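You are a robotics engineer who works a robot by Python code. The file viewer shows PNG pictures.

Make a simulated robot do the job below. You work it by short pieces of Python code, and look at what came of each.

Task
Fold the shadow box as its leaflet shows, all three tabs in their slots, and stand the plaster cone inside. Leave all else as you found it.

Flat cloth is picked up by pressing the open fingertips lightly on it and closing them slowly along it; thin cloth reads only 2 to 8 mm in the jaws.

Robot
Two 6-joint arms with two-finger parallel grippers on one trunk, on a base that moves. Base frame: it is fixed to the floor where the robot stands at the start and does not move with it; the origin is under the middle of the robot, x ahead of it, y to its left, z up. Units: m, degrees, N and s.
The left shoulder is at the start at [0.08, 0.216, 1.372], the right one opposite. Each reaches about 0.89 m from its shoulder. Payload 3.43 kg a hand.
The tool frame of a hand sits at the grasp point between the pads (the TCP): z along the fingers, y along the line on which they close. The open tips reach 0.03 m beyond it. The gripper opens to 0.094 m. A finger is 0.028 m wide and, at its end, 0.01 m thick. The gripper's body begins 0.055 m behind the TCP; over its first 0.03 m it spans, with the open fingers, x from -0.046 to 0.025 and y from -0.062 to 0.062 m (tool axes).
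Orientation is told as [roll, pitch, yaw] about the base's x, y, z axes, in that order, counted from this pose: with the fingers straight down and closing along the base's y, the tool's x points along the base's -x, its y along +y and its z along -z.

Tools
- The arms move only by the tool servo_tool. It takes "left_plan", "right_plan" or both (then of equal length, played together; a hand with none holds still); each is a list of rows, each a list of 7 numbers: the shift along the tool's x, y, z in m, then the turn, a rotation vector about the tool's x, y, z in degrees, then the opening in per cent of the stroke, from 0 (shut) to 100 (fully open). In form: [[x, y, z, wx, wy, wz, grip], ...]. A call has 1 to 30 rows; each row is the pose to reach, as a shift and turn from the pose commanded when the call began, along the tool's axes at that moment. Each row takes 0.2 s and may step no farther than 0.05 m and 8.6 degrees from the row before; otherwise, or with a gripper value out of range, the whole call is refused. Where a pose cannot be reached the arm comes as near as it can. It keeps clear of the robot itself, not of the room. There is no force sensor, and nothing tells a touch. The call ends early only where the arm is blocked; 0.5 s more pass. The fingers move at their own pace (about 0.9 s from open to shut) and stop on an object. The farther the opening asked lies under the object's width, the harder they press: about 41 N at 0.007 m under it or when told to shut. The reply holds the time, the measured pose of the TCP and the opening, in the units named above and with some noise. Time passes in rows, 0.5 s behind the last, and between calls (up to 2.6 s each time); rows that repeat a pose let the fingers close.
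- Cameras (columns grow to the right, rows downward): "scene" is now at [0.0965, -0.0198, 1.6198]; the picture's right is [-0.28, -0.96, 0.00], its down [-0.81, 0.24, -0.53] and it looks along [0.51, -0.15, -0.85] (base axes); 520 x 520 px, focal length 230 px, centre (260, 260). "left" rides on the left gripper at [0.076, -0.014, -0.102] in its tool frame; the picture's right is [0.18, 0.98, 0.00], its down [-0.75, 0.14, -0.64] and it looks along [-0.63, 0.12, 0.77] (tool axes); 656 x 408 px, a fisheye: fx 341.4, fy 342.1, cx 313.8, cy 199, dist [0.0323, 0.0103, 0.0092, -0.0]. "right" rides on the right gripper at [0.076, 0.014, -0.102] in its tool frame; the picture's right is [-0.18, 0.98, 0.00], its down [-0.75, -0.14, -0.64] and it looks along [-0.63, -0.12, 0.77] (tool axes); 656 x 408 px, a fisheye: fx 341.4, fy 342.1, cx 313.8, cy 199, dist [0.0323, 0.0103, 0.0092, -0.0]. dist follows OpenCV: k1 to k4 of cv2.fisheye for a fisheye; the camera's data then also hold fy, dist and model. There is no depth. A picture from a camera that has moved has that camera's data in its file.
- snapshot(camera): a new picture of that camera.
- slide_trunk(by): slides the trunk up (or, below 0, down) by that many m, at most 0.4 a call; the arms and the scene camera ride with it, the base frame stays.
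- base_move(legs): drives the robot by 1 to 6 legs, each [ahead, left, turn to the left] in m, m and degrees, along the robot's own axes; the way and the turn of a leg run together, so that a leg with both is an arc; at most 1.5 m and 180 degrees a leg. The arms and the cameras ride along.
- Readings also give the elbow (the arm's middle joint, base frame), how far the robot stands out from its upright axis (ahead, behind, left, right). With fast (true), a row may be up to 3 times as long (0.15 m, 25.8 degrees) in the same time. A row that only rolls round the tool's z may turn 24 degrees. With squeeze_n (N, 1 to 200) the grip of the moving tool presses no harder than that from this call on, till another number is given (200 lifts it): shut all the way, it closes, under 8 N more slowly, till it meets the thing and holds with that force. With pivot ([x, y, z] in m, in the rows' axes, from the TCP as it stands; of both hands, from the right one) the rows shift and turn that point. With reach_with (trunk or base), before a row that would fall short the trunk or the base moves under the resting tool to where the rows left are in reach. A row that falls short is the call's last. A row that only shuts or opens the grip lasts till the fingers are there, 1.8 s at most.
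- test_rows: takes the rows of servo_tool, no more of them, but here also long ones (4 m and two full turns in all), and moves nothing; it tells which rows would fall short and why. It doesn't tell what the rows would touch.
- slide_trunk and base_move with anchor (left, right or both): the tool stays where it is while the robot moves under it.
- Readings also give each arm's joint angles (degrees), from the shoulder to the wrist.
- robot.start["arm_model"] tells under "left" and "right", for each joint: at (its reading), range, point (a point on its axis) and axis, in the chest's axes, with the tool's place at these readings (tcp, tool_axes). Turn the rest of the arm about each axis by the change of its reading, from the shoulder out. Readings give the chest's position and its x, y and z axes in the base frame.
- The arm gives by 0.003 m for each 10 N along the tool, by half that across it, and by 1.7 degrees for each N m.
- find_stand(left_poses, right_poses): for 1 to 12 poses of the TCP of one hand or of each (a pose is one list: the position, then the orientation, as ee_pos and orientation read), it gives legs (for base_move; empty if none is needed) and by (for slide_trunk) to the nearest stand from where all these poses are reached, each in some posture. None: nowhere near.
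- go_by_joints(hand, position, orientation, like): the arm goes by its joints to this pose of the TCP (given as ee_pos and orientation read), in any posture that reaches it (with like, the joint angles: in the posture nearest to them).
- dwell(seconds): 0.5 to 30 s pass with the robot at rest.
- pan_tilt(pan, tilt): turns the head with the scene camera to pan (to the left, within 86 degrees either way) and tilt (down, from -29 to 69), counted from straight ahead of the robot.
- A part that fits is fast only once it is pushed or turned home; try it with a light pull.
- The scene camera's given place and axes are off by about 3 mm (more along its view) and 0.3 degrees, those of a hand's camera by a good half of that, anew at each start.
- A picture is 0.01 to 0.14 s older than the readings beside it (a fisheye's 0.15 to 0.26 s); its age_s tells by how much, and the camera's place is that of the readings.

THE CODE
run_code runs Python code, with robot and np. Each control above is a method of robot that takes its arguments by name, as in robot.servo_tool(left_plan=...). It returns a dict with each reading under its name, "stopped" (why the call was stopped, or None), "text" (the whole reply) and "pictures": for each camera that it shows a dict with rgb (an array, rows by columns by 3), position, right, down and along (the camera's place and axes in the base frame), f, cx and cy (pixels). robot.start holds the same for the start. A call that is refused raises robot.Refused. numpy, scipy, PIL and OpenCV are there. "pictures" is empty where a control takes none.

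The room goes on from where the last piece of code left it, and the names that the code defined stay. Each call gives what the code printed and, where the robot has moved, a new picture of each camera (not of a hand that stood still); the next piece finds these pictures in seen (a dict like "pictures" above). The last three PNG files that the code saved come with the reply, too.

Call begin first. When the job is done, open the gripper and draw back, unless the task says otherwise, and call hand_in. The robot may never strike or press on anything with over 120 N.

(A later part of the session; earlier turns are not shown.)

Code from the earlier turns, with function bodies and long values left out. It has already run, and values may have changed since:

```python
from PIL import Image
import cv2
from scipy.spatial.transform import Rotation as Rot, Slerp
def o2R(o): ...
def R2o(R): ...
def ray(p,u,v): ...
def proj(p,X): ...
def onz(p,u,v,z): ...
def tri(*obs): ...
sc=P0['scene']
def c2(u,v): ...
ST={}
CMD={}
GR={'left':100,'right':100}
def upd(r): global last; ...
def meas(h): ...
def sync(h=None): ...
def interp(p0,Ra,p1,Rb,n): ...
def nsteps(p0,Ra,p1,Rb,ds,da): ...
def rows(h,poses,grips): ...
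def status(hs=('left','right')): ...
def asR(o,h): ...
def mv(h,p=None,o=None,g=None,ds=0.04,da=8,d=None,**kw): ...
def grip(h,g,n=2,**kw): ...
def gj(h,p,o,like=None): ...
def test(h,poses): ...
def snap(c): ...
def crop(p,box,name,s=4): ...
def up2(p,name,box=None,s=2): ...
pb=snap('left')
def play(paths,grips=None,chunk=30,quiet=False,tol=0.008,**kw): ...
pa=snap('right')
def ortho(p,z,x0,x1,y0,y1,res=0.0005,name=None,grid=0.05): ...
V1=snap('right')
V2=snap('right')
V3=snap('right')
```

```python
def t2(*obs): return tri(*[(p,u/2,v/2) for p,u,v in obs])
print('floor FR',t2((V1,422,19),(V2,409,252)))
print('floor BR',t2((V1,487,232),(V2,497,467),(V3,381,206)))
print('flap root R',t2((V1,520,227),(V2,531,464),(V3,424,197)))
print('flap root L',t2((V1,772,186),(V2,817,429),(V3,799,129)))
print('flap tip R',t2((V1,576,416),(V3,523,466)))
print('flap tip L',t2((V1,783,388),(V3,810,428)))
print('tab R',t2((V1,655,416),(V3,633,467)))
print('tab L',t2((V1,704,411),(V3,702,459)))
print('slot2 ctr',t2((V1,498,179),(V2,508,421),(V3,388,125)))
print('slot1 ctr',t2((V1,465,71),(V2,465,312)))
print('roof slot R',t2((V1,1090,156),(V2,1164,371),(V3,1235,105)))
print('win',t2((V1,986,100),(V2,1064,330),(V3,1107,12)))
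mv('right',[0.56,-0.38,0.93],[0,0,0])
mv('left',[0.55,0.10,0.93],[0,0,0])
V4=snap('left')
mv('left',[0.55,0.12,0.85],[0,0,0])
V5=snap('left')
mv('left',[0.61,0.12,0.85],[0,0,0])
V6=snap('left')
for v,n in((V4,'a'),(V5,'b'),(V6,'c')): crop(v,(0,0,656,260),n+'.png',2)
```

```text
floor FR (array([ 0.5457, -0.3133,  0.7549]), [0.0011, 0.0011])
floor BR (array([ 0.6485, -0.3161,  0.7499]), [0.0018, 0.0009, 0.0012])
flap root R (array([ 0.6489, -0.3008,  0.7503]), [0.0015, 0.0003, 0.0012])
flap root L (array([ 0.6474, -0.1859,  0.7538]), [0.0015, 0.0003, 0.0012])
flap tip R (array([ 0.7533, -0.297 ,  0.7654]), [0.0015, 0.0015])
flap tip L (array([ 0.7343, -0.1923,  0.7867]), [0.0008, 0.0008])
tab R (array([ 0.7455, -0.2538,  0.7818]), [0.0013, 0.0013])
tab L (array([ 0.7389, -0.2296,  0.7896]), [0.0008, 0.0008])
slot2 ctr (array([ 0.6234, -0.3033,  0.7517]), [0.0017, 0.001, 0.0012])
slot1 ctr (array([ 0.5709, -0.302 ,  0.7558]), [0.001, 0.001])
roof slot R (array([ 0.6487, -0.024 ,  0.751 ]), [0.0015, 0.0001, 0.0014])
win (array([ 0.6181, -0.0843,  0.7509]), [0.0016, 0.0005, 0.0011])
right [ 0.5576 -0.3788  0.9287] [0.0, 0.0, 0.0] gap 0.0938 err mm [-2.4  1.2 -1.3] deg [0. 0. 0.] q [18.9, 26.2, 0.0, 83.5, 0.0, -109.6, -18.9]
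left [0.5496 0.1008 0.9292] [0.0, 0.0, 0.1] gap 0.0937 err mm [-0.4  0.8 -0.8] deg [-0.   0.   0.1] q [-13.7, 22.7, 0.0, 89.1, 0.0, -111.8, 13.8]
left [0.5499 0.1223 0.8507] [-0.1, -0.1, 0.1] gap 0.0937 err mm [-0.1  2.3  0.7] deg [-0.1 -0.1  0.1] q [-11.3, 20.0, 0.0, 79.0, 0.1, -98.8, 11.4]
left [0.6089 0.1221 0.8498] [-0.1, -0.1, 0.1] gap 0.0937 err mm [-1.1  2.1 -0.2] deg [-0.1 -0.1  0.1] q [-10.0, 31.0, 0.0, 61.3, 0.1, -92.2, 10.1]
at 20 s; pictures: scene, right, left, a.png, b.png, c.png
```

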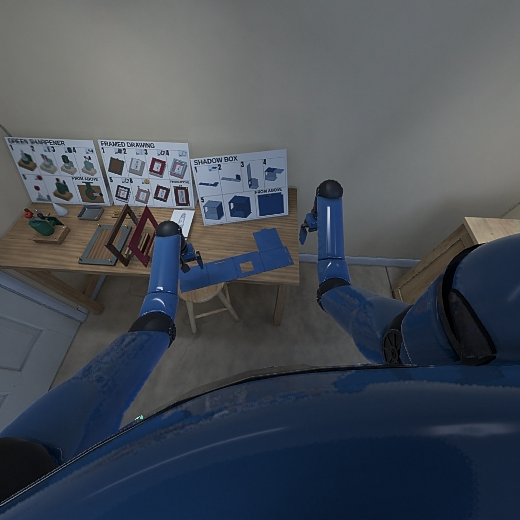

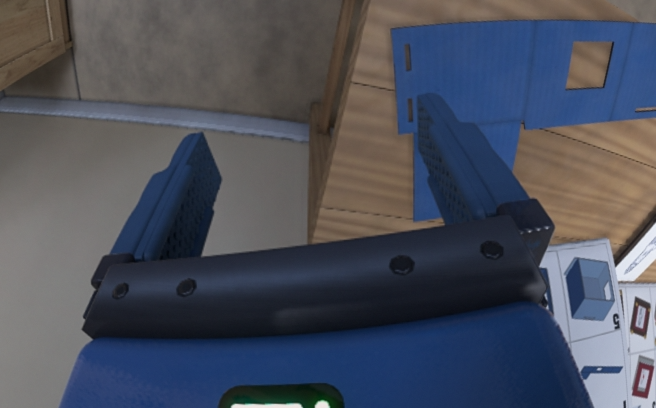

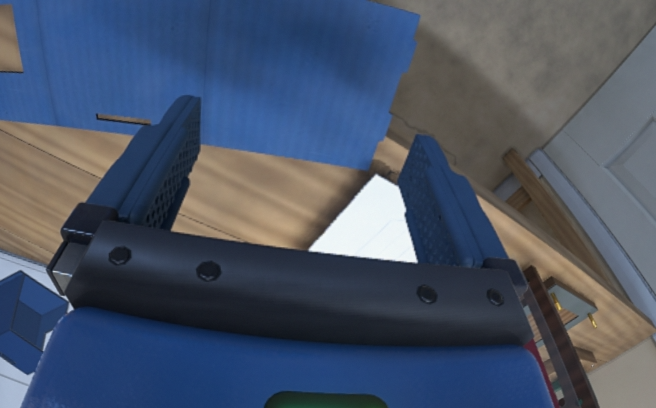

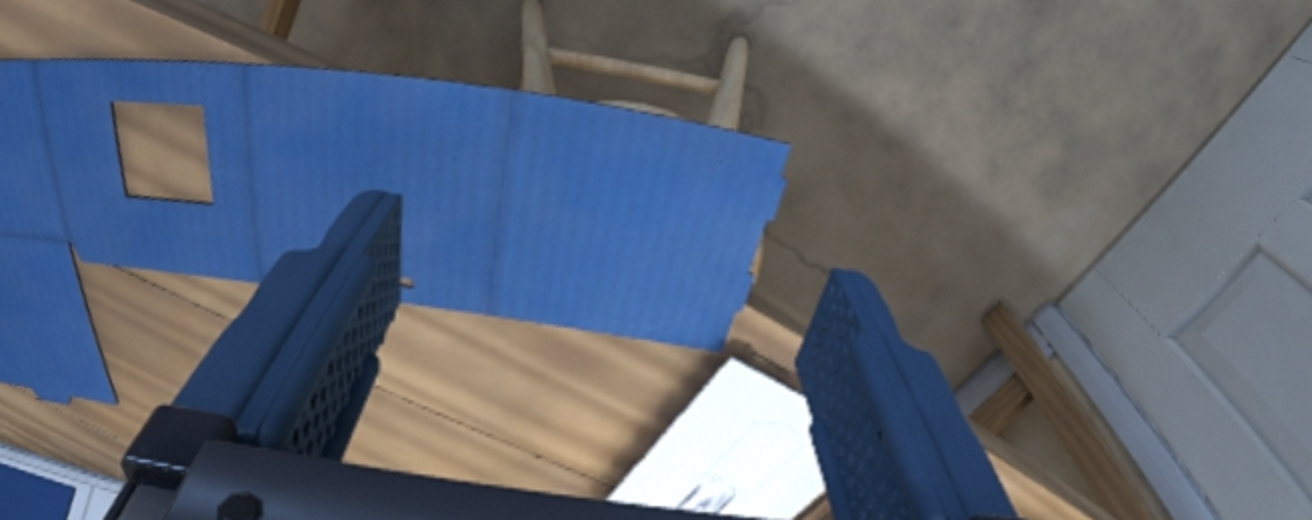

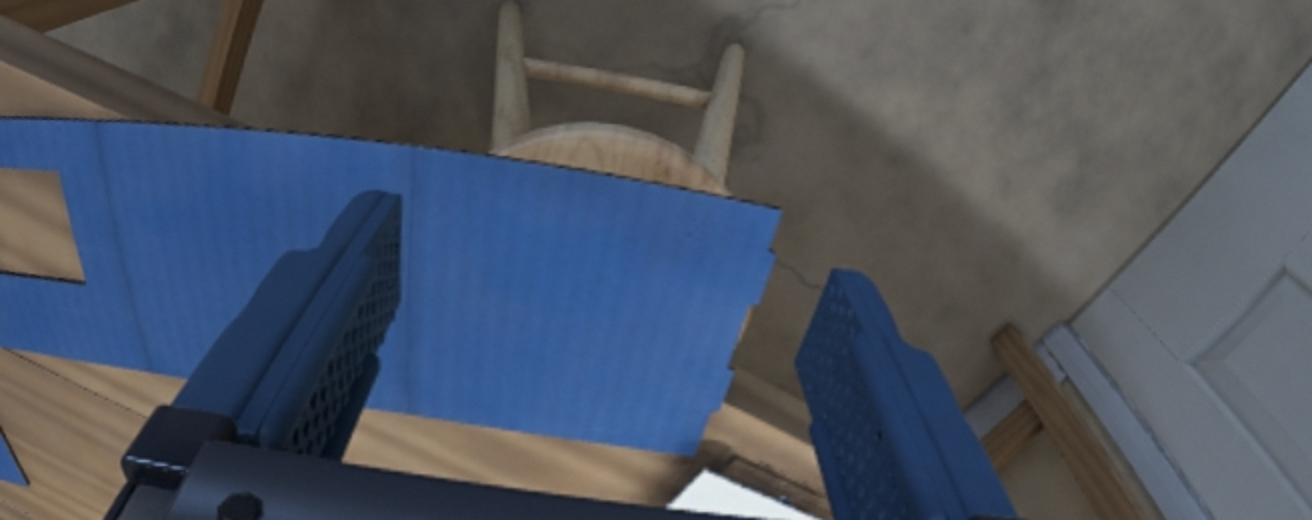

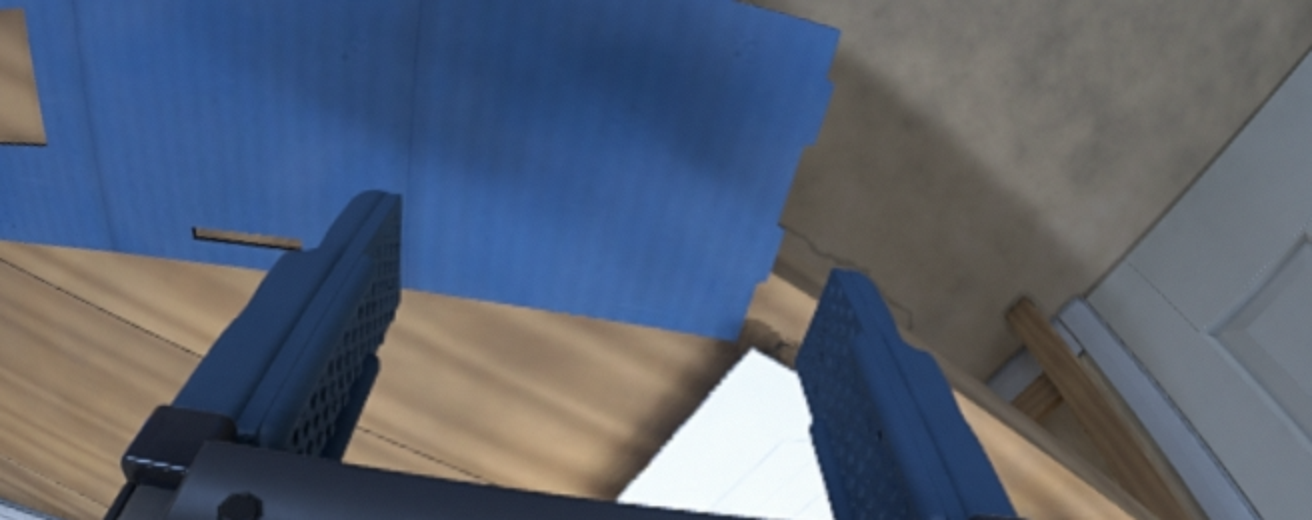

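```python
V7=seen['right']
print('flap tip L',t2((V1,783,388),(V3,810,428),(V4,118,403)))
print('end F',t2((V4,790,144),(V5,781,209),(V6,841,29)))
print('end B',t2((V4,724,351),(V5,695,456),(V6,738,341)))
print('paper',t2((V4,732,357),(V5,706,470),(V6,752,348)))
print('win',t2((V1,986,100),(V2,1064,330),(V3,1107,12),(V4,214,203),(V5,86,283),(V6,46,145)))
print('flap tip R',t2((V1,576,416),(V3,523,466),(V7,415*2,221*2)))
ortho(V1,0.753,0.52,0.80,-0.34,0.06,0.0003,'a.png')
ortho(V4,0.753,0.50,0.72,-0.2,0.22,0.0003,'b.png')
ortho(V7,0.753,0.45,0.80,-0.42,0.06,0.0004,'c.png');
```

```text
flap tip L (array([ 0.7646, -0.1868,  0.7546]), [0.0024, 0.001, 0.0015])
end F (array([0.5519, 0.1739, 0.7512]), [0.0017, 0.0015, 0.0006])
end B (array([0.6679, 0.1755, 0.7462]), [0.0005, 0.0008, 0.0006])
paper (array([0.6596, 0.1761, 0.762 ]), [0.0011, 0.0015, 0.0008])
win (array([ 0.618 , -0.0857,  0.7534]), [0.0024, 0.0011, 0.0008, 0.0021, 0.0015, 0.0018])
flap tip R (array([ 0.7609, -0.2998,  0.7576]), [0.002, 0.0013, 0.0008])
at 20 s; pictures: a.png, b.png, c.png
```

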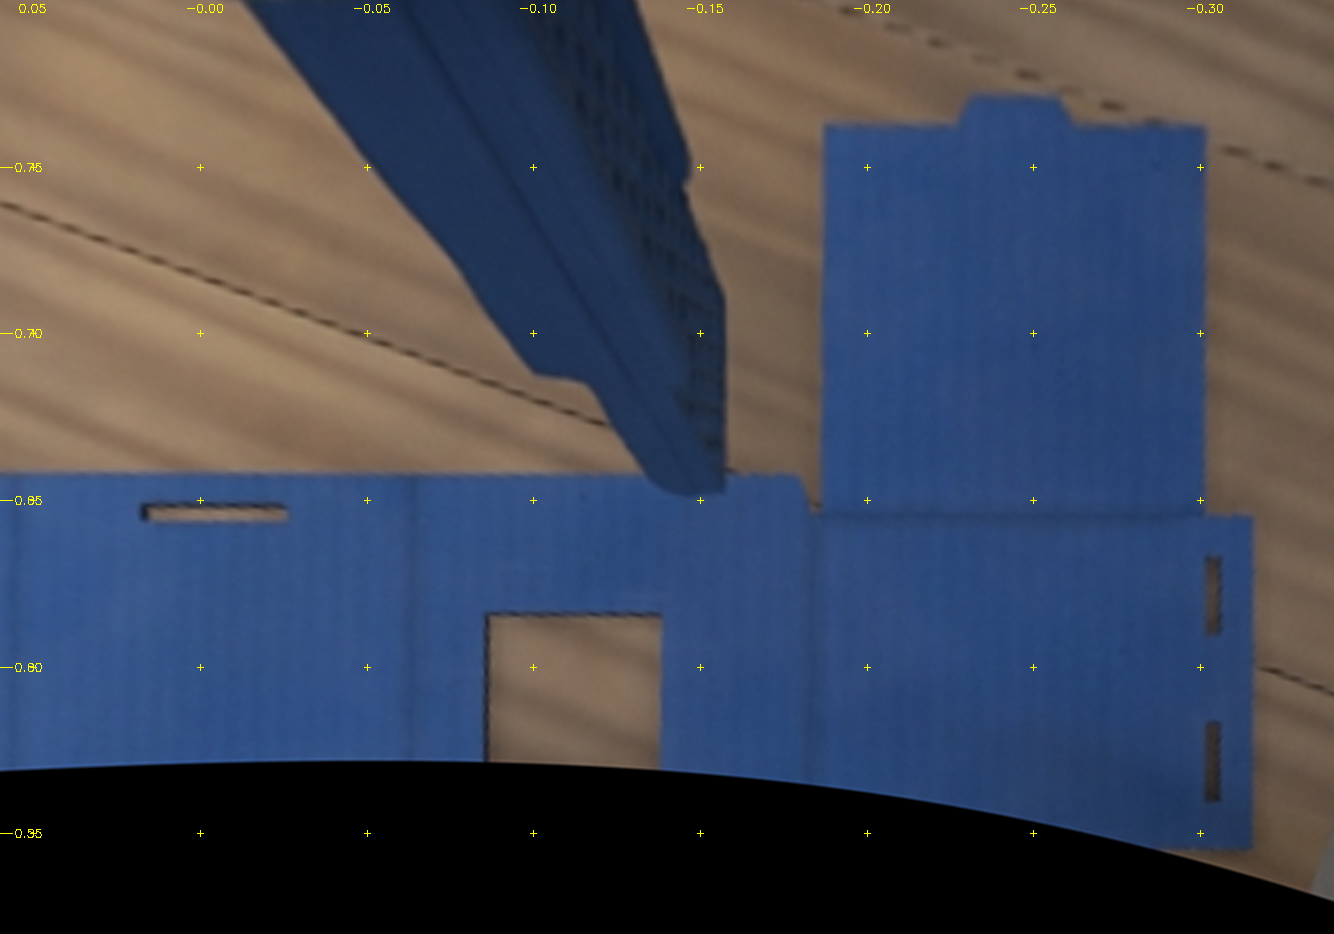

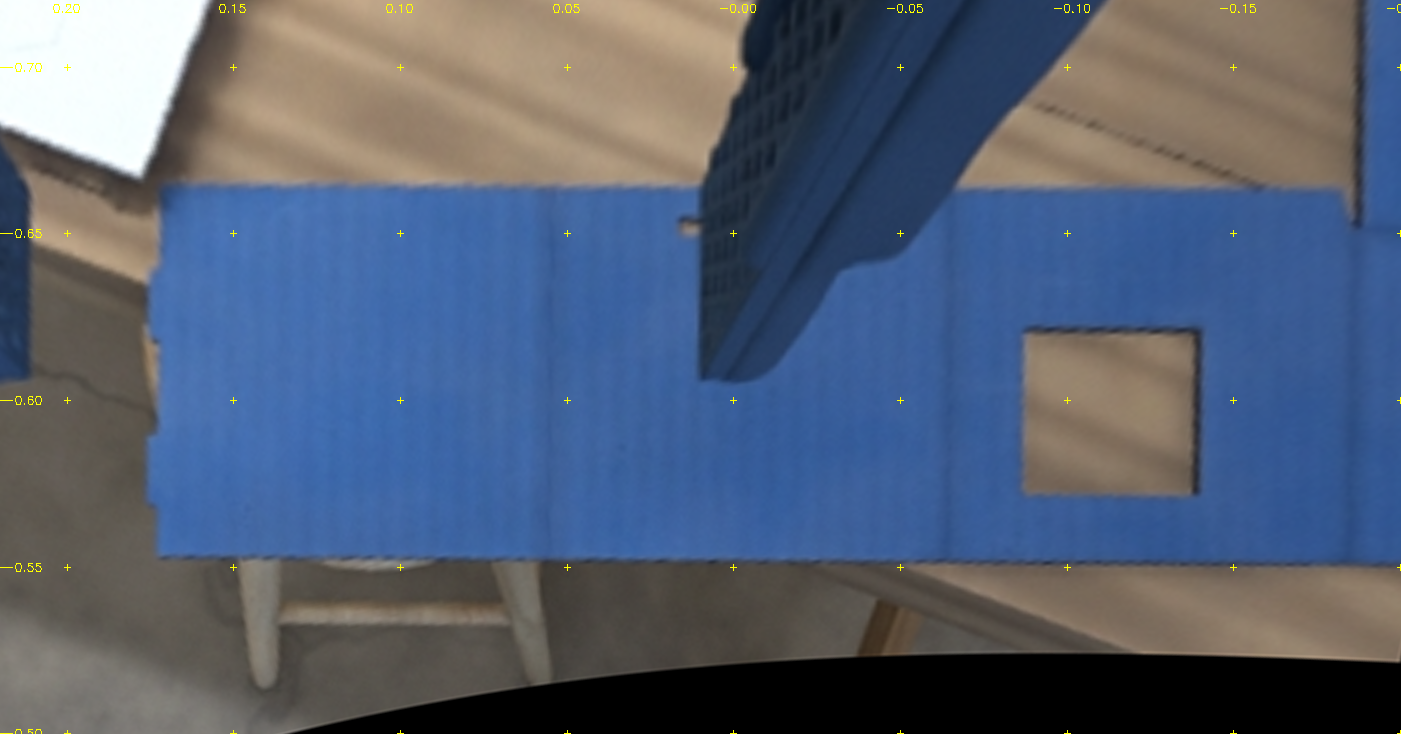

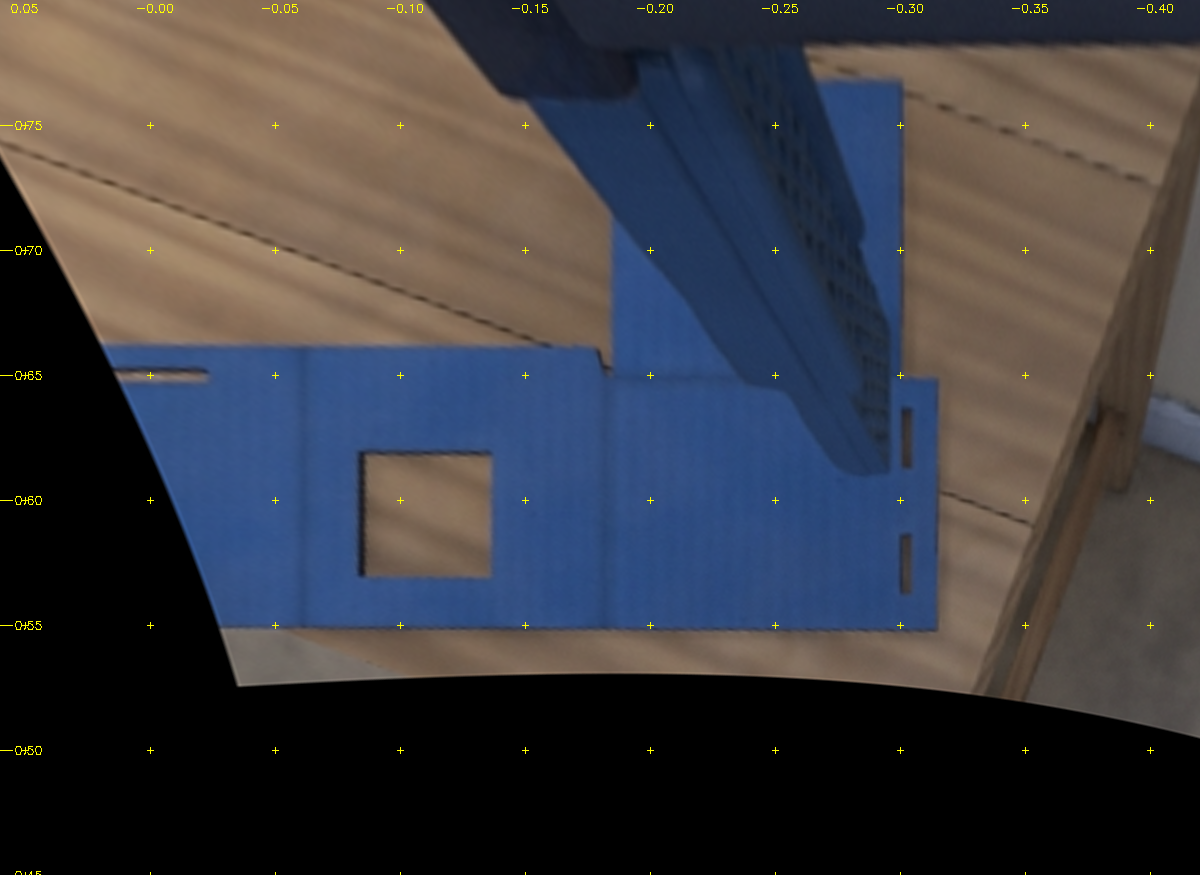

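```python
A=[]
for i in range(6):
    p=snap('left');A.append(np.r_[ST['left_ee_pos'],ST['left_orientation'],p['position'],p['along'],ST['robot x, y, heading'],ST['clock']])
print(np.array(A));print(CMD['left'][0])
mv('left',[0.50,0.15,0.95],[0,0,0],quiet=True)
r=upd(robot.pan_tilt(pan=-60,tilt=50));S1=snap('scene');Image.fromarray(S1['rgb']).resize((1040,1040),Image.BICUBIC).save('a.png')
r=upd(robot.pan_tilt(pan=45,tilt=45));S2=snap('scene');Image.fromarray(S2['rgb']).resize((1040,1040),Image.BICUBIC).save('b.png')
r=upd(robot.pan_tilt(pan=-16.5,tilt=58))
```

```text
[[ 0.6089  0.1221  0.8498 -0.1    -0.1     0.1     0.533   0.1084  0.9509  0.6322  0.1183 -0.7656 -0.0049  0.0028 -0.4    20.1   ]
 [ 0.6089  0.1221  0.8498 -0.1    -0.1     0.1     0.533   0.1084  0.9509  0.6322  0.1183 -0.7656 -0.0049  0.0028 -0.4    20.1   ]
 [ 0.6089  0.1221  0.8498 -0.1    -0.1     0.1     0.533   0.1084  0.9509  0.6322  0.1183 -0.7656 -0.0049  0.0028 -0.4    20.1   ]
 [ 0.6089  0.1221  0.8498 -0.1    -0.1     0.1     0.533   0.1084  0.9509  0.6322  0.1183 -0.7656 -0.0049  0.0028 -0.4    20.1   ]
 [ 0.6089  0.1221  0.8498 -0.1    -0.1     0.1     0.533   0.1084  0.9509  0.6322  0.1183 -0.7656 -0.0049  0.0028 -0.4    20.1   ]
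 [ 0.6089  0.1221  0.8498 -0.1    -0.1     0.1     0.533   0.1084  0.9509  0.6322  0.1183 -0.7656 -0.0049  0.0028 -0.4    20.1   ]]
[0.61 0.12 0.85]
STOPPED/short None []
left [0.5183 0.1465 0.9316] [-0.1, -0.3, 0.0] gap 0.0937 err mm [ 18.3  -3.5 -18.4] deg [-0.1 -0.3 -0. ] q [-8.9, 16.6, 0.0, 99.0, 0.1, -115.2, 9.1]
Traceback (most recent call last):
  File "code10", line 6, in <module>
    mv('left',[0.50,0.15,0.95],[0,0,0],quiet=True)
    ~~^^^^^^^^^^^^^^^^^^^^^^^^^^^^^^^^^^^^^^^^^^^^
  File "code3", line 58, in mv
    return play({h:interp(p0,Ra,p,R,nsteps(p0,Ra,p,R,ds,da))},{h:GR[h] if g is None else g},**kw)
  File "code6", line 23, in play
    raise RuntimeError('move not completed')
RuntimeError: move not completed
at 21 s; pictures: scene, left
```

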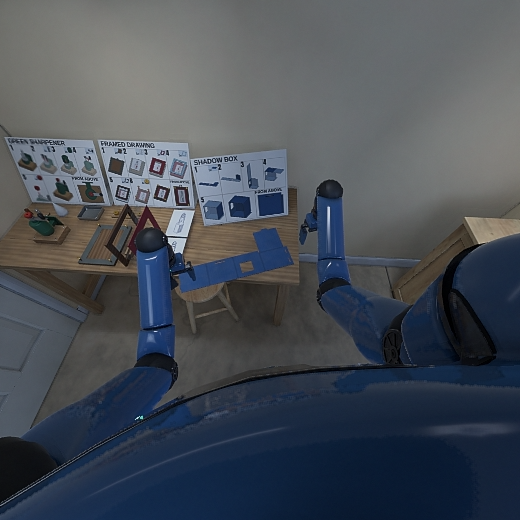

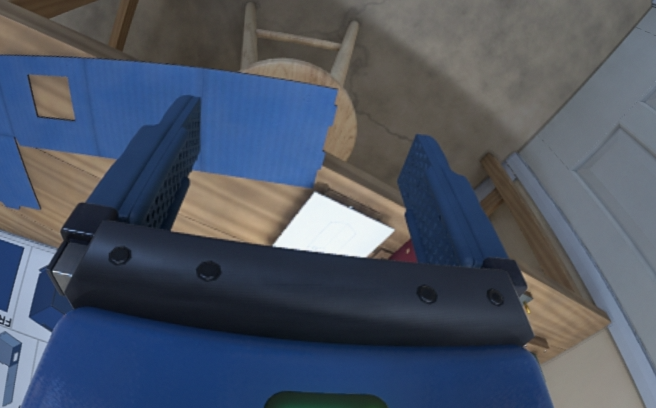

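```python
from scipy.optimize import least_squares
AM=robot.start['arm_model']
def fk_chest(h,q,allp=False):
    m=AM[h];R=np.eye(3);t=np.zeros(3);pts=[]
    for i in range(7):
        a=np.array(m['axis'][i],float);pt=np.array(m['point'][i],float)
        pts.append(R@pt+t)
        if np.linalg.norm(a)<0.5: continue
        Ri=Rot.from_rotvec(a/np.linalg.norm(a)*np.radians(q[i]-m['at'][i])).as_matrix()
        t=R@(pt-Ri@pt)+t;R=R@Ri
    p=R@np.array(m['tcp'])+t;Rt=R@np.array(m['tool_axes']).T
    return (p,Rt,pts) if allp else (p,Rt)
def chest(): return np.array(ST['chest position']),np.array(ST['chest axes']).T
def fk(h,q,ch=None):
    c,Rc=ch or chest();p,R=fk_chest(h,q);return c+Rc@p,Rc@R
IDX=[0,1,3,4,5,6]
def ik(h,p,R,q0=None,ch=None):
    q0=np.array(ST[h+'_joint angles'] if q0 is None else q0,float)
    def f(x):
        q=np.zeros(7);q[IDX]=x;pp,RR=fk(h,q,ch)
        return np.r_[(pp-p)*5,Rot.from_matrix(RR@R.T).as_rotvec()]
    s=least_squares(f,q0[IDX],method='lm',x_scale=50.)
    q=np.zeros(7);q[IDX]=s.x;rg=np.array(AM[h]['range'])
    mg=np.minimum(q-rg[:,0],rg[:,1]-q)[IDX].min()
    return q,float(np.linalg.norm(s.fun)),mg
def ikall(h,p,R,ch=None):
    out=[]
    for j5 in (-120,0,120):
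      for j6 in (-60,60):
        for j7 in (-120,0,120):
            q,e,m=ik(h,p,R,[0,20,0,80,j5,j6,j7],ch);q=(q+180)%360-180
            rg=np.array(AM[h]['range']);m=np.minimum(q-rg[:,0],rg[:,1]-q)[IDX].min()
            if e<1e-3 and q[3]>0 and abs(q[0])<110 and not any(np.abs(q-o).max()<1 for o,_ in out): out.append((q,m))
    return sorted(out,key=lambda a:-a[1])
for h in('left','right'): print(fk(h,ST[h+'_joint angles'])[0],ST[h+'_ee_pos'])
A=[]
for i in range(6):
    upd(robot.dwell(seconds=0.5));A.append(np.r_[ST['left_ee_pos'],ST['left_orientation'],fk('left',ST['left_joint angles'])[0],ST['chest position'],ST['robot x, y, heading']])
print(np.array(A))
r=upd(robot.pan_tilt(pan=-60,tilt=50));S1=snap('scene');Image.fromarray(S1['rgb']).resize((1040,1040),Image.BICUBIC).save('a.png')
r=upd(robot.pan_tilt(pan=45,tilt=45));S2=snap('scene');Image.fromarray(S2['rgb']).resize((1040,1040),Image.BICUBIC).save('b.png')
r=upd(robot.pan_tilt(pan=-16.5,tilt=58))
```

```text
[0.5172 0.1464 0.9321] [0.5183, 0.1465, 0.9316]
[ 0.5578 -0.3788  0.9274] [0.5596, -0.379, 0.9296]
[[ 0.5188  0.1466  0.9315 -0.1     0.      0.1     0.5173  0.1462  0.9312  0.0003 -0.0007  1.3698 -0.0049  0.0028 -0.4   ]
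 [ 0.5176  0.1466  0.933  -0.1     0.      0.1     0.5173  0.1463  0.9312  0.0004 -0.0007  1.3698 -0.0049  0.0028 -0.4   ]
 [ 0.5176  0.1466  0.9331 -0.1     0.      0.1     0.5173  0.1463  0.9312  0.0004 -0.0007  1.3698 -0.0049  0.0028 -0.4   ]
 [ 0.5176  0.1466  0.933  -0.1     0.      0.1     0.5173  0.1463  0.9312  0.0004 -0.0007  1.3698 -0.0049  0.0028 -0.4   ]
 [ 0.5176  0.1466  0.933  -0.1     0.      0.1     0.5173  0.1462  0.9312  0.0003 -0.0007  1.3698 -0.0049  0.0028 -0.4   ]
 [ 0.5176  0.1466  0.933  -0.1     0.      0.1     0.5172  0.1462  0.9312  0.0003 -0.0007  1.3698 -0.0049  0.0028 -0.4   ]]
at 30 s; pictures: scene, a.png, b.png
```

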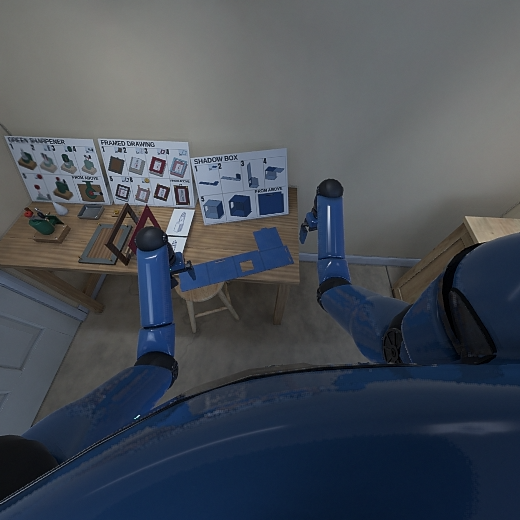

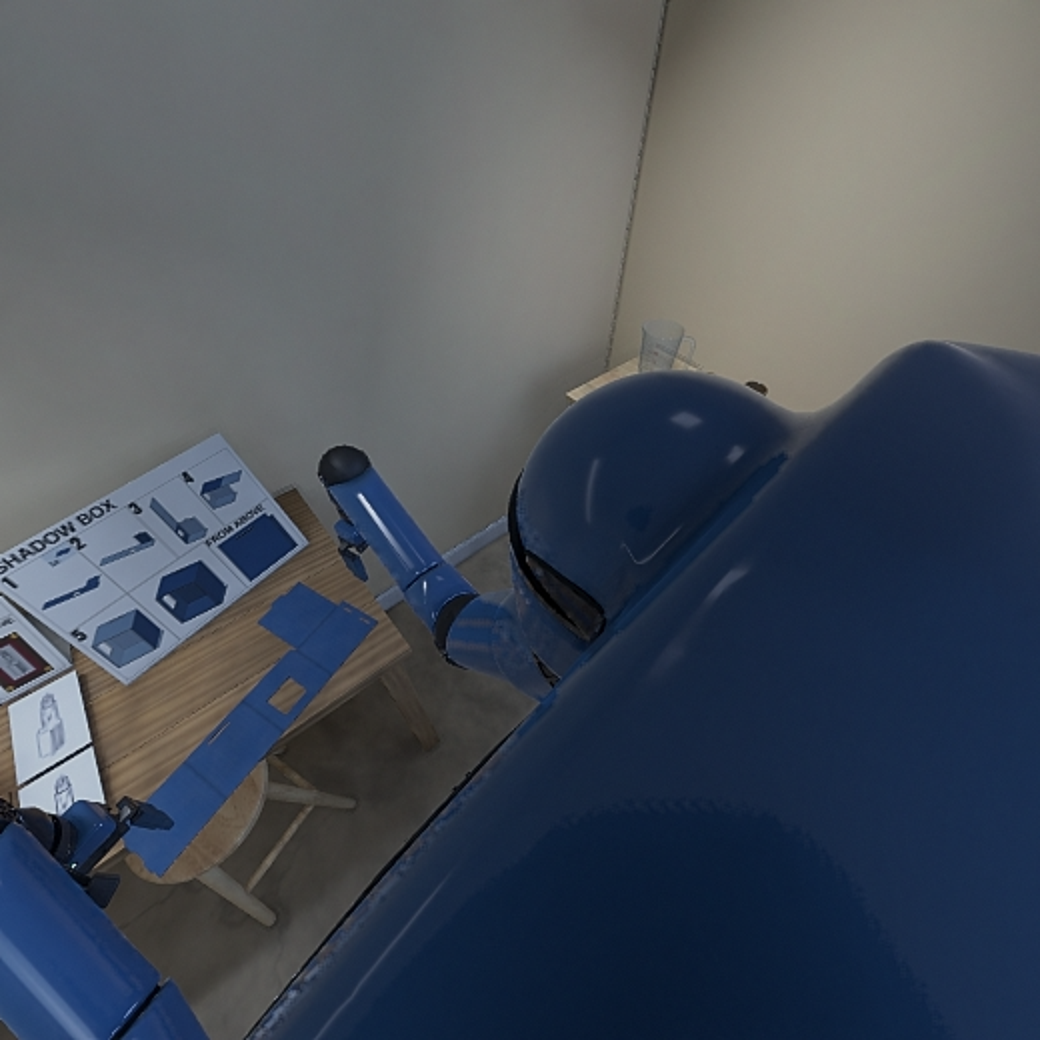

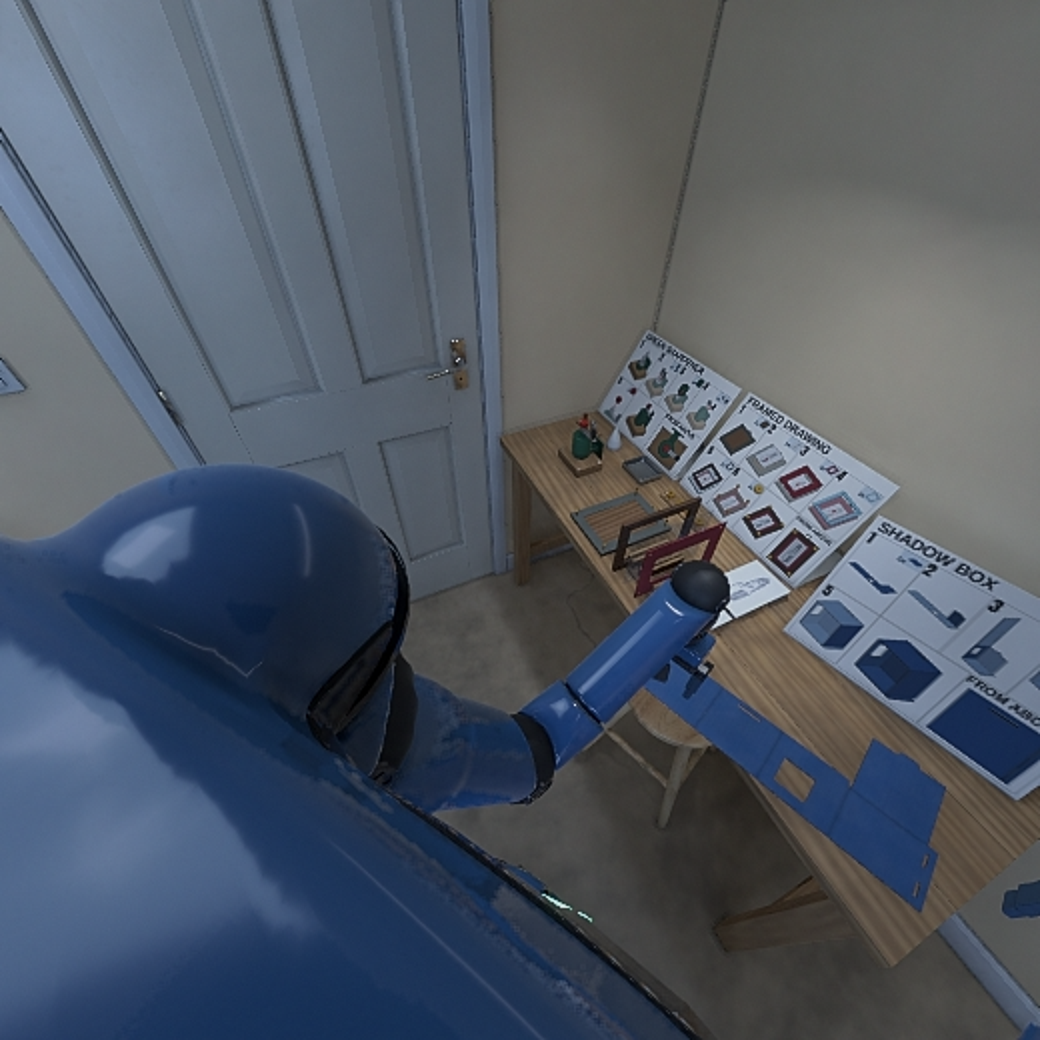

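```python
print('cab floor',onz(sc,396,305,0),onz(sc,392,290,0),'wall',onz(sc,300,263,0),onz(sc,390,268,0))
print('stool feet',onz(S1,354/2,805/2,0),onz(S1,272/2,922/2,0),'leg',onz(S1,432/2,750/2,0))
print('corner',onz(S2,892/2,955/2,0.75),onz(S1,412/2,652/2,0.75),'left',onz(S2,500/2,437/2,0.75))
print('cone',tri((sc,60.5,210.5),(S2,614/2,441/2)))
ortho(V2,0.75,0.42,0.70,-0.40,0.0,0.0004,'a.png',0.02)
TH=np.radians(-19.5);C=np.array([0.460,-0.309,0.75])
RT=Rot.from_euler('z',TH).as_matrix()
def TB(x,y,z=0): return C+RT@np.array([x,y,z])
def BT(p): return RT.T@(np.array(p)-C)
def frame(z,y):
    z=np.array(z,float);z/=np.linalg.norm(z);y=np.array(y,float);y-=z*(y@z);y/=np.linalg.norm(y);return np.c_[np.cross(y,z),y,z]
def Rx(a): return Rot.from_euler('x',a,degrees=True).as_matrix()
def Ry(a): return Rot.from_euler('y',a,degrees=True).as_matrix()
def Rz(a): return Rot.from_euler('z',a,degrees=True).as_matrix()
def mkch(x,y,z,yaw): return (np.array([x,y,z]),Rz(yaw))
keys=[('right','flap flat camfront',TB(0.131,-0.035,0),RT@frame([0,1,0],[0,0,1])),
('right','flap up',TB(0.076,-0.035,0.055),RT@Ry(-90)@frame([0,1,0],[0,0,1])),
('right','flap 130',TB(0.04,-0.035,0.045),RT@Ry(-130)@frame([0,1,0],[0,0,1])),
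('left','roof grab',np.array([0.54,0.035,0.752]),frame([1,0,0],[0,0,-1])),
('left','wall flat',TB(-0.035,0.17,0),RT@frame([1,0,0],[0,0,-1])),
('left','wall up',TB(-0.035,0.094,0.08),RT@Rx(90)@frame([1,0,0],[0,0,-1])),
('left','roof done',TB(-0.035,0.02,0.12),RT@Rx(180)@frame([1,0,0],[0,0,-1])),
('left','end done',TB(-0.035,-0.026,0.05),RT@Rx(270)@frame([1,0,0],[0,0,-1]))]
for ch in (mkch(0,0,1.37,0),mkch(0,0,1.2,0),mkch(-0.1,-0.15,1.2,0),mkch(-0.1,-0.3,1.2,10)):
    print(ch[0])
    for h,n,p,R in keys:
        print('  ',n,'camdir',np.round(RT.T@R[:,0],1),[(np.round(q[IDX]).astype(int).tolist(),round(m)) for q,m in ikall(h,p,R,ch)])
```

```text
cab floor [ 0.4087 -1.1612 -0.    ] [ 0.5228 -1.2025  0.    ] wall [ 0.9493 -0.6153  0.    ] [ 0.6977 -1.2992  0.    ]
stool feet [ 0.6233 -0.0185  0.    ] [0.6248 0.2918 0.    ] leg [ 0.5113 -0.2608  0.    ]
corner [ 0.4744 -0.292   0.75  ] [ 0.4523 -0.2971  0.75  ] left [0.9441 1.0089 0.75  ]
cone (array([1.2272, 0.7464, 0.7258]), [0.002, 0.002])
[0.   0.   1.37]
   flap flat camfront camdir [-1.  0.  0.] []
   flap up camdir [-0.  0. -1.] []
   flap 130 camdir [ 0.6  0.  -0.8] []
   roof grab camdir [ 0.3 -0.9  0. ] []
   wall flat camdir [ 0. -1.  0.] []
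   wall up camdir [ 0. -0. -1.] [([-62, 21, 33, 58, 54, -43], 31), ([-63, 21, 33, -122, -54, 137], 31)]
   roof done camdir [-0.  1. -0.] [([-69, 28, 30, 66, 57, -141], 28), ([-69, 28, 30, -114, -57, 39], 28)]
   end done camdir [-0.  0.  1.] []
[0.  0.  1.2]
   flap flat camfront camdir [-1.  0.  0.] []
   flap up camdir [-0.  0. -1.] [([43, 28, 52, 86, -113, -101], 2), ([43, 28, 52, -94, 113, 79], 2)]
   flap 130 camdir [ 0.6  0.  -0.8] [([45, 21, 61, 86, -115, -139], 0), ([45, 21, 61, -94, 115, 41], 0)]
   roof grab camdir [ 0.3 -0.9  0. ] [([-35, -5, 87, 78, 36, 15], 60), ([-35, -5, 87, -102, -36, -165], 7)]
   wall flat camdir [ 0. -1.  0.] [([-53, 2, 79, 76, 35, 17], 54), ([-53, 2, 79, -104, -35, -163], 9)]
   wall up camdir [ 0. -0. -1.] [([-62, 7, 87, 94, 43, -96], 45), ([-63, 7, 87, -86, -43, 84], 44)]
   roof done camdir [-0.  1. -0.] [([-69, 16, 82, -83, -50, -11], 38), ([-69, 16, 82, 97, 50, 170], 2)]
   end done camdir [-0.  0.  1.] [([-73, 24, 57, 83, 54, 101], 34), ([-73, 24, 57, -97, -54, -79], 34)]
[-0.1  -0.15  1.2 ]
   flap flat camfront camdir [-1.  0.  0.] []
   flap up camdir [-0.  0. -1.] [([22, 28, 51, 89, -93, -101], 22), ([22, 28, 51, -91, 93, 79], 22)]
   flap 130 camdir [ 0.6  0.  -0.8] [([23, 21, 61, 90, -93, -138], 22), ([23, 21, 61, -90, 93, 42], 22)]
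   roof grab camdir [ 0.3 -0.9  0. ] [([-5, 2, 79, 28, 10, 62], 68), ([-5, 2, 79, -152, -10, -118], 12)]
   wall flat camdir [ 0. -1.  0.] [([-23, -1, 82, 23, 10, 67], 65), ([-23, -1, 82, -157, -10, -113], 7)]
   wall up camdir [ 0. -0. -1.] [([-36, -1, 96, 108, 17, -108], 51), ([-36, -1, 96, -72, -17, 72], 51)]
   roof done camdir [-0.  1. -0.] [([-47, 4, 98, -68, -29, -25], 49), ([-47, 4, 98, 112, 29, 155], 17)]
   end done camdir [-0.  0.  1.] [([-52, 8, 80, 87, 33, 93], 55), ([-52, 8, 80, -93, -33, -87], 55)]
[-0.1 -0.3  1.2]
   flap flat camfront camdir [-1.  0.  0.] [([19, 30, 37, 94, -81, -23], 34), ([19, 30, 37, -86, 81, 157], 15)]
   flap up camdir [-0.  0. -1.] [([18, 14, 73, 91, -79, -93], 36), ([18, 14, 73, -89, 79, 87], 36)]
   flap 130 camdir [ 0.6  0.  -0.8] [([17, 8, 79, 91, -78, -133], 37), ([17, 8, 79, -89, 78, 47], 37)]
   roof grab camdir [ 0.3 -0.9  0. ] [([5, 11, 68, 126, -19, -37], 38), ([5, 11, 68, -54, 19, 143], 29)]
   wall flat camdir [ 0. -1.  0.] [([-9, 1, 80, 114, -22, -25], 50), ([-9, 1, 80, -66, 22, 155], 17)]
   wall up camdir [ 0. -0. -1.] [([-22, -4, 100, 55, -10, -55], 47), ([-22, -4, 100, -125, 10, 125], 39)]
   roof done camdir [-0.  1. -0.] [([-34, -4, 107, -22, -14, -69], 40), ([-35, -4, 107, 158, 14, 111], 6)]
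   end done camdir [-0.  0.  1.] [([-42, -3, 93, 90, 13, 90], 54), ([-42, -3, 93, -89, -13, -91], 54)]
at 30 s; pictures: a.png
```

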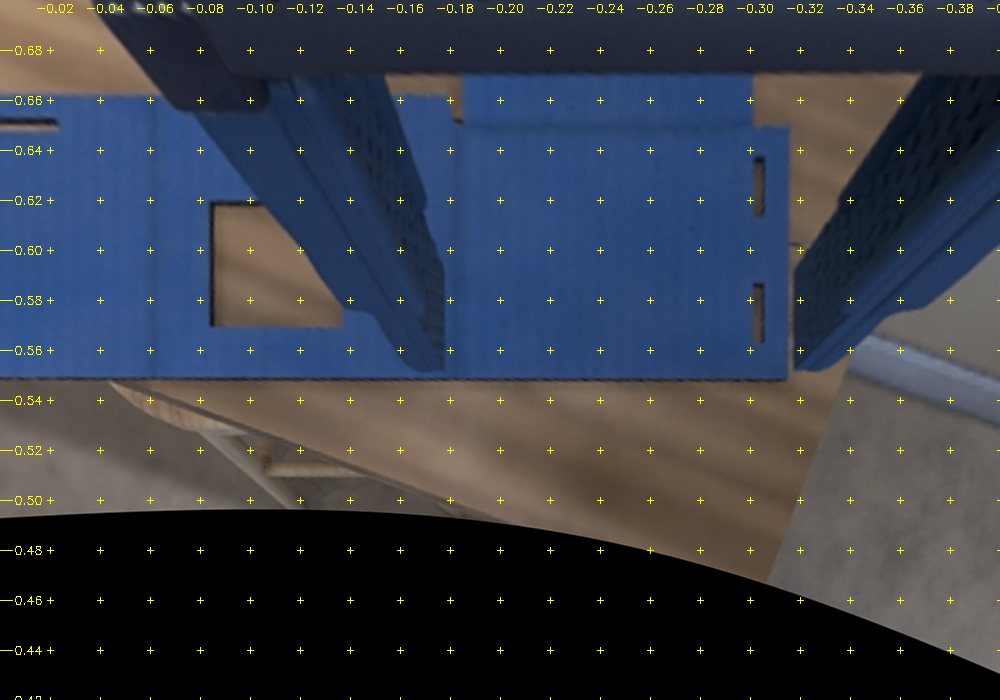

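```python
C=np.array([0.458,-0.303,0.75])
FR=RT@frame([0,1,0],[0,0,1])
def FL(a): return RT@Rx(a)@frame([1,0,0],[0,0,-1])
keys=[('right','flat',TB(0.131,-0.06,0),FR,[20,30,0,40,90,-90,-20]),
('right','up',TB(0.076,-0.035,0.055),RT@Ry(-90)@RT.T@FR,[20,30,0,40,90,-90,-90]),
('left','roof grab',np.array([0.54,0.035,0.752]),frame([1,0,0],[0,0,-1]),[-30,0,0,80,80,30,10]),
('left','wall flat',TB(-0.07,0.17,0),FL(0),[-30,0,0,80,80,30,10]),
('left','wall up',TB(-0.035,0.094,0.08),FL(90),[-30,0,0,80,80,30,-90]),
('left','roof done',TB(-0.035,0.02,0.12),FL(0),[-30,0,0,80,80,30,10]),
('left','end flat',TB(-0.035,-0.1,0.12),FL(0),[-30,0,0,80,80,30,10]),
('left','end done',TB(-0.035,-0.026,0.04),FL(90),[-30,0,0,80,80,30,-90])]
for ch in (mkch(-0.05,-0.1,1.15,0),mkch(-0.05,-0.1,1.1,0),mkch(-0.08,-0.08,1.1,-10),mkch(-0.1,-0.1,1.05,0),mkch(-0.05,-0.15,1.12,0),mkch(-0.05,-0.15,1.12,-10)):
    print(ch[0],np.degrees(np.arctan2(ch[1][1,0],ch[1][0,0])))
    for h,n,p,R,q0 in keys:
        q,e,m=ik(h,p,R,q0,ch);print('  ',n,np.round(q[IDX]).astype(int),round(e,3),round(m))
```

```text
[-0.05 -0.1   1.15] 0.0
   flat [  31   38   32   86 -101  -20] 0.0 14
   up [  30   21   72   91 -100  -87] 0.0 15
   roof grab [-15  -6  97  92  15  -2] 0.0 50
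   wall flat [-36 -12 101  90  17   0] 0.0 46
   wall up [ -47   -2  106  116   31 -119] 0.0 41
   roof done [-57   5 105 115  42 -32] 0.0 42
   end flat [-69  18  88 103  51 -21] 0.0 38
   end done [-62   9  86  96  43 -98] 0.0 45
[-0.05 -0.1   1.1 ] 0.0
   flat [  31   33   51   89 -102   -6] 0.0 13
   up [  30   21   81   92 -100  -78] 0.0 15
   roof grab [-15  -6 106 122  18 -33] 0.0 41
   wall flat [-36 -12 111 117  19 -28] 0.0 36
   wall up [ -47    0  114  127   35 -133] 0.0 33
   roof done [-57   8 111 123  46 -43] 0.0 36
   end flat [-69  20  94 110  53 -31] 0.0 38
   end done [ -62    9   95  105   44 -110] 0.0 45
[-0.08 -0.08  1.1 ] -9.999999999999998
   flat [ 19  54  13  86 -96 -24] 0.056 11
   up [ 17  33  62  91 -97 -85] 0.0 18
   roof grab [ -6  -7 107 121  18 -32] 0.0 40
   wall flat [-28 -12 111 115  20 -26] 0.0 36
   wall up [ -38    0  114  126   36 -132] 0.0 33
   roof done [-48   8 112 122  47 -42] 0.0 35
   end flat [-60  20  94 109  54 -30] 0.0 47
   end done [ -53    9   95  104   45 -110] 0.0 52
[-0.1  -0.1   1.05] 0.0
   flat [ 29  42  44  89 -99  -4] 0.0 16
   up [ 27  30  76  92 -97 -74] 0.0 18
   roof grab [-13   2 106 144  22 -56] 0.0 20
   wall flat [-31  -4 113 147  21 -58] 0.0 17
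   wall up [ -41    8  113  142   38 -148] 0.0 22
   roof done [-51  16 111 134  47 -55] 0.0 30
   end flat [-63  26  94 118  51 -40] 0.0 44
   end done [ -56   15   97  116   42 -123] 0.0 48
[-0.05 -0.15  1.12] 0.0
   flat [ 27  29  56  89 -97  -6] 0.0 18
   up [ 24  17  83  91 -95 -80] 0.0 20
   roof grab [ -6  -8 104 136   8 -46] 0.0 28
   wall flat [-27 -16 111 120   9 -30] 0.0 36
   wall up [ -41   -6  116  132   29 -135] 0.0 31
   roof done [-52   1 116 125  42 -43] 0.0 31
   end flat [-66  12 102 111  51 -32] 0.0 41
   end done [ -58    2  100  105   40 -109] 0.0 47
[-0.05 -0.15  1.12] -9.999999999999998
   flat [ 14  36  42  89 -94 -12] 0.0 21
   up [ 11  22  75  90 -92 -82] 0.0 23
   roof grab [  7 -14 109 151   6 -62] 0.0 13
   wall flat [-18 -23 115 109   9 -19] 0.0 32
   wall up [ -33  -13  122  128   30 -132] 0.0 25
   roof done [-46  -5 122 122  44 -41] 0.0 25
   end flat [-60   8 108 110  55 -32] 0.0 39
   end done [ -52   -3  106  103   44 -108] 0.0 41
at 30 s; pictures: none, as the robot has not moved
```

```python
F0=frame([1,0,0],[0,0,-1])
print([(np.round(q).tolist(),round(m)) for q,m in ikall('left',np.array([0.47,0.035,1.01]),F0)])
sync()
mv('right',[0.48,-0.55,1.10],[0,-60,30])
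mv('left',[0.50,0.06,1.0],[0,-35,0])
gj('left',[0.47,0.035,1.03],F0,like=[-30,-10,0,100,90,30,0])
```

```text
[([-44.0, -16.0, 0.0, 112.0, 97.0, 45.0, -9.0], 35), ([-44.0, -16.0, 0.0, 112.0, -83.0, -45.0, 171.0], 1)]
right [ 0.482  -0.549   1.1037] [0.7, -60.0, 29.2] gap 0.0938 err mm [2.  1.  3.7] deg [ 0.3  0.2 -0.2] q [59.7, 27.9, 0.0, 94.4, 63.8, -105.2, -60.8]
left [0.4998 0.0596 1.0017] [0.5, -35.2, -0.2] gap 0.0937 err mm [-0.2 -0.4  1.7] deg [ 0.4 -0.2  0.1] q [-27.7, 3.8, 0.0, 122.2, -15.8, -93.9, 21.9]
Traceback (most recent call last):
  File "code14", line 7, in <module>
    gj('left',[0.47,0.035,1.03],F0,like=[-30,-10,0,100,90,30,0])
    ~~^^^^^^^^^^^^^^^^^^^^^^^^^^^^^^^^^^^^^^^^^^^^^^^^^^^^^^^^^^
  File "code3", line 62, in gj
    r=upd(robot.go_by_joints(hand=h,position=list(map(float,p)),orientation=list(map(float,R2o(R))),**kw))
          ~~~~~~~~~~~~~~~~~~^^^^^^^^^^^^^^^^^^^^^^^^^^^^^^^^^^^^^^^^^^^^^^^^^^^^^^^^^^^^^^^^^^^^^^^^^^^^^
Refused: it found no way there; nothing moved
at 33 s; pictures: scene, right, left
```

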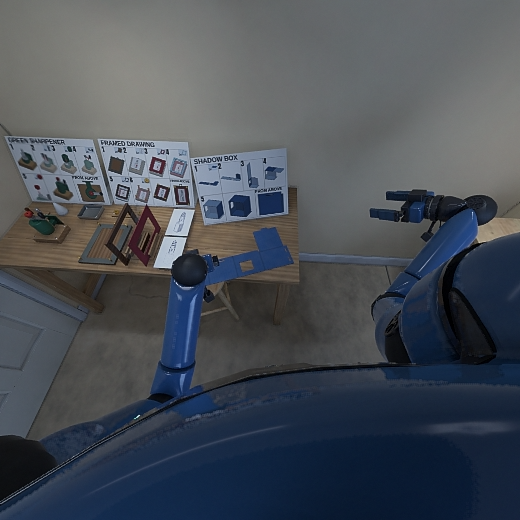

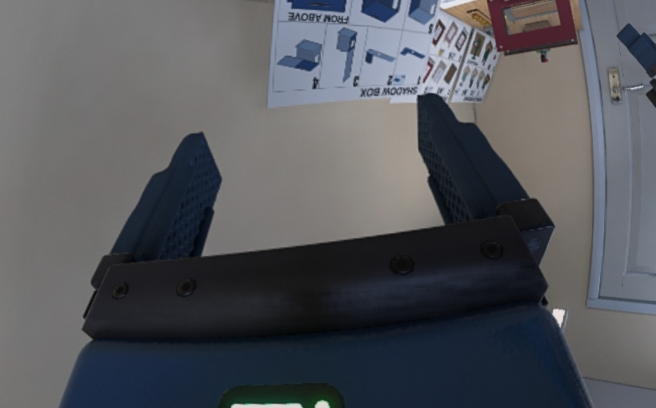

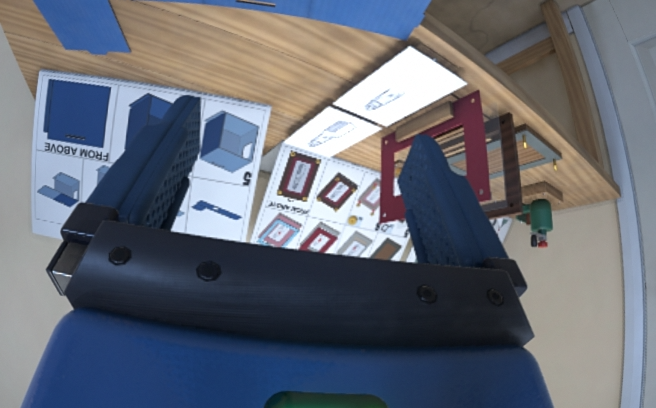

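```python
for x in (0.47,0.52,0.57):
    test('left',[([0.55,0.04,1.02],[0,-70,-10]),([x,0.035,1.03],F0)])
print(ST['stands out'],ST['chest position'])
```

```text
every row is in reach
every row is in reach
every row is in reach
[0.538, 0.332, 0.31, 0.704] [0.0, -0.0009, 1.3698]
at 33 s; pictures: scene
```

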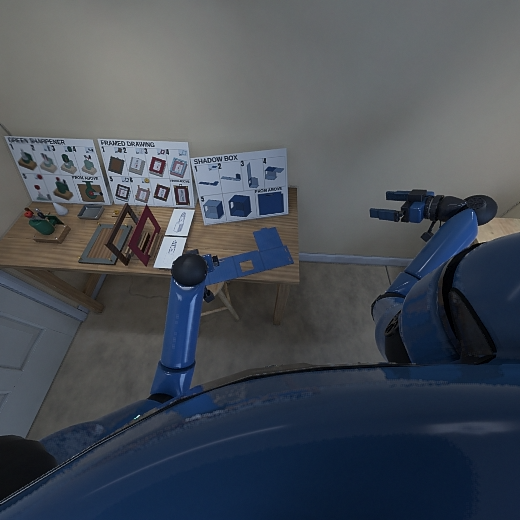

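```python
def chk(h,poses,show=True,n=8):
    q=np.array(ST[h+'_joint angles']);p0,Ra=CMD[h]
    for p,o in poses:
        R=asR(o,h);p=np.array(p,float);mm=999;m6=999;ee=0
        for pp,RR in interp(p0,Ra,p,R,n):
            q,e,m=ik(h,pp,RR,q);mm=min(mm,m);m6=min(m6,abs(q[5]));ee=max(ee,e)
        print(np.round(q[IDX]).astype(int),'margin',round(mm),'min|j6|',round(m6),'res',round(ee,3));p0,Ra=p,R
F1=frame([1,0,0],[0,0,1])
W=[([0.52,0.04,1.03],[0,-70,0]),([0.48,0.035,1.03],F1)]
chk('left',W);test('left',W)
for p,o in W: mv('left',p,o)
r=upd(robot.slide_trunk(by=-0.22));sync();status()
```

```text
[-35  -6 120 -41 -56  40] margin 23 min|j6| 56 res 0.0
[-43 -14 115 -79 -44 -15] margin 28 min|j6| 44 res 0.0
every row is in reach
left [0.5173 0.0387 1.0317] [-0.2, -70.1, 0.2] gap 0.0937 err mm [-2.7 -1.3  1.7] deg [-0.1 -0.1  0. ] q [-35.9, -6.3, 0.0, 120.1, -41.9, -56.0, 40.6]
left [0.479  0.0342 1.0303] [90.2, 0.5, -89.8] gap 0.0937 err mm [-1.  -0.8  0.3] deg [ 0.5 -0.2  0.2] q [-43.3, -14.3, 0.0, 114.4, -79.7, -44.5, -14.9]
left [0.4781 0.0348 0.811 ] [90.1, 0.4, -89.7] gap 0.0937 err mm [0. 0. 0.] deg [0. 0. 0.] q [-43.3, -14.2, 0.0, 114.2, -79.9, -44.5, -14.4]
right [ 0.481  -0.5502  0.8843] [-0.1, -60.2, 29.8] gap 0.0938 err mm [0. 0. 0.] deg [0. 0. 0.] q [59.8, 27.6, 0.0, 94.4, 63.9, -104.9, -61.3]
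at 41 s; pictures: scene, right, left
```

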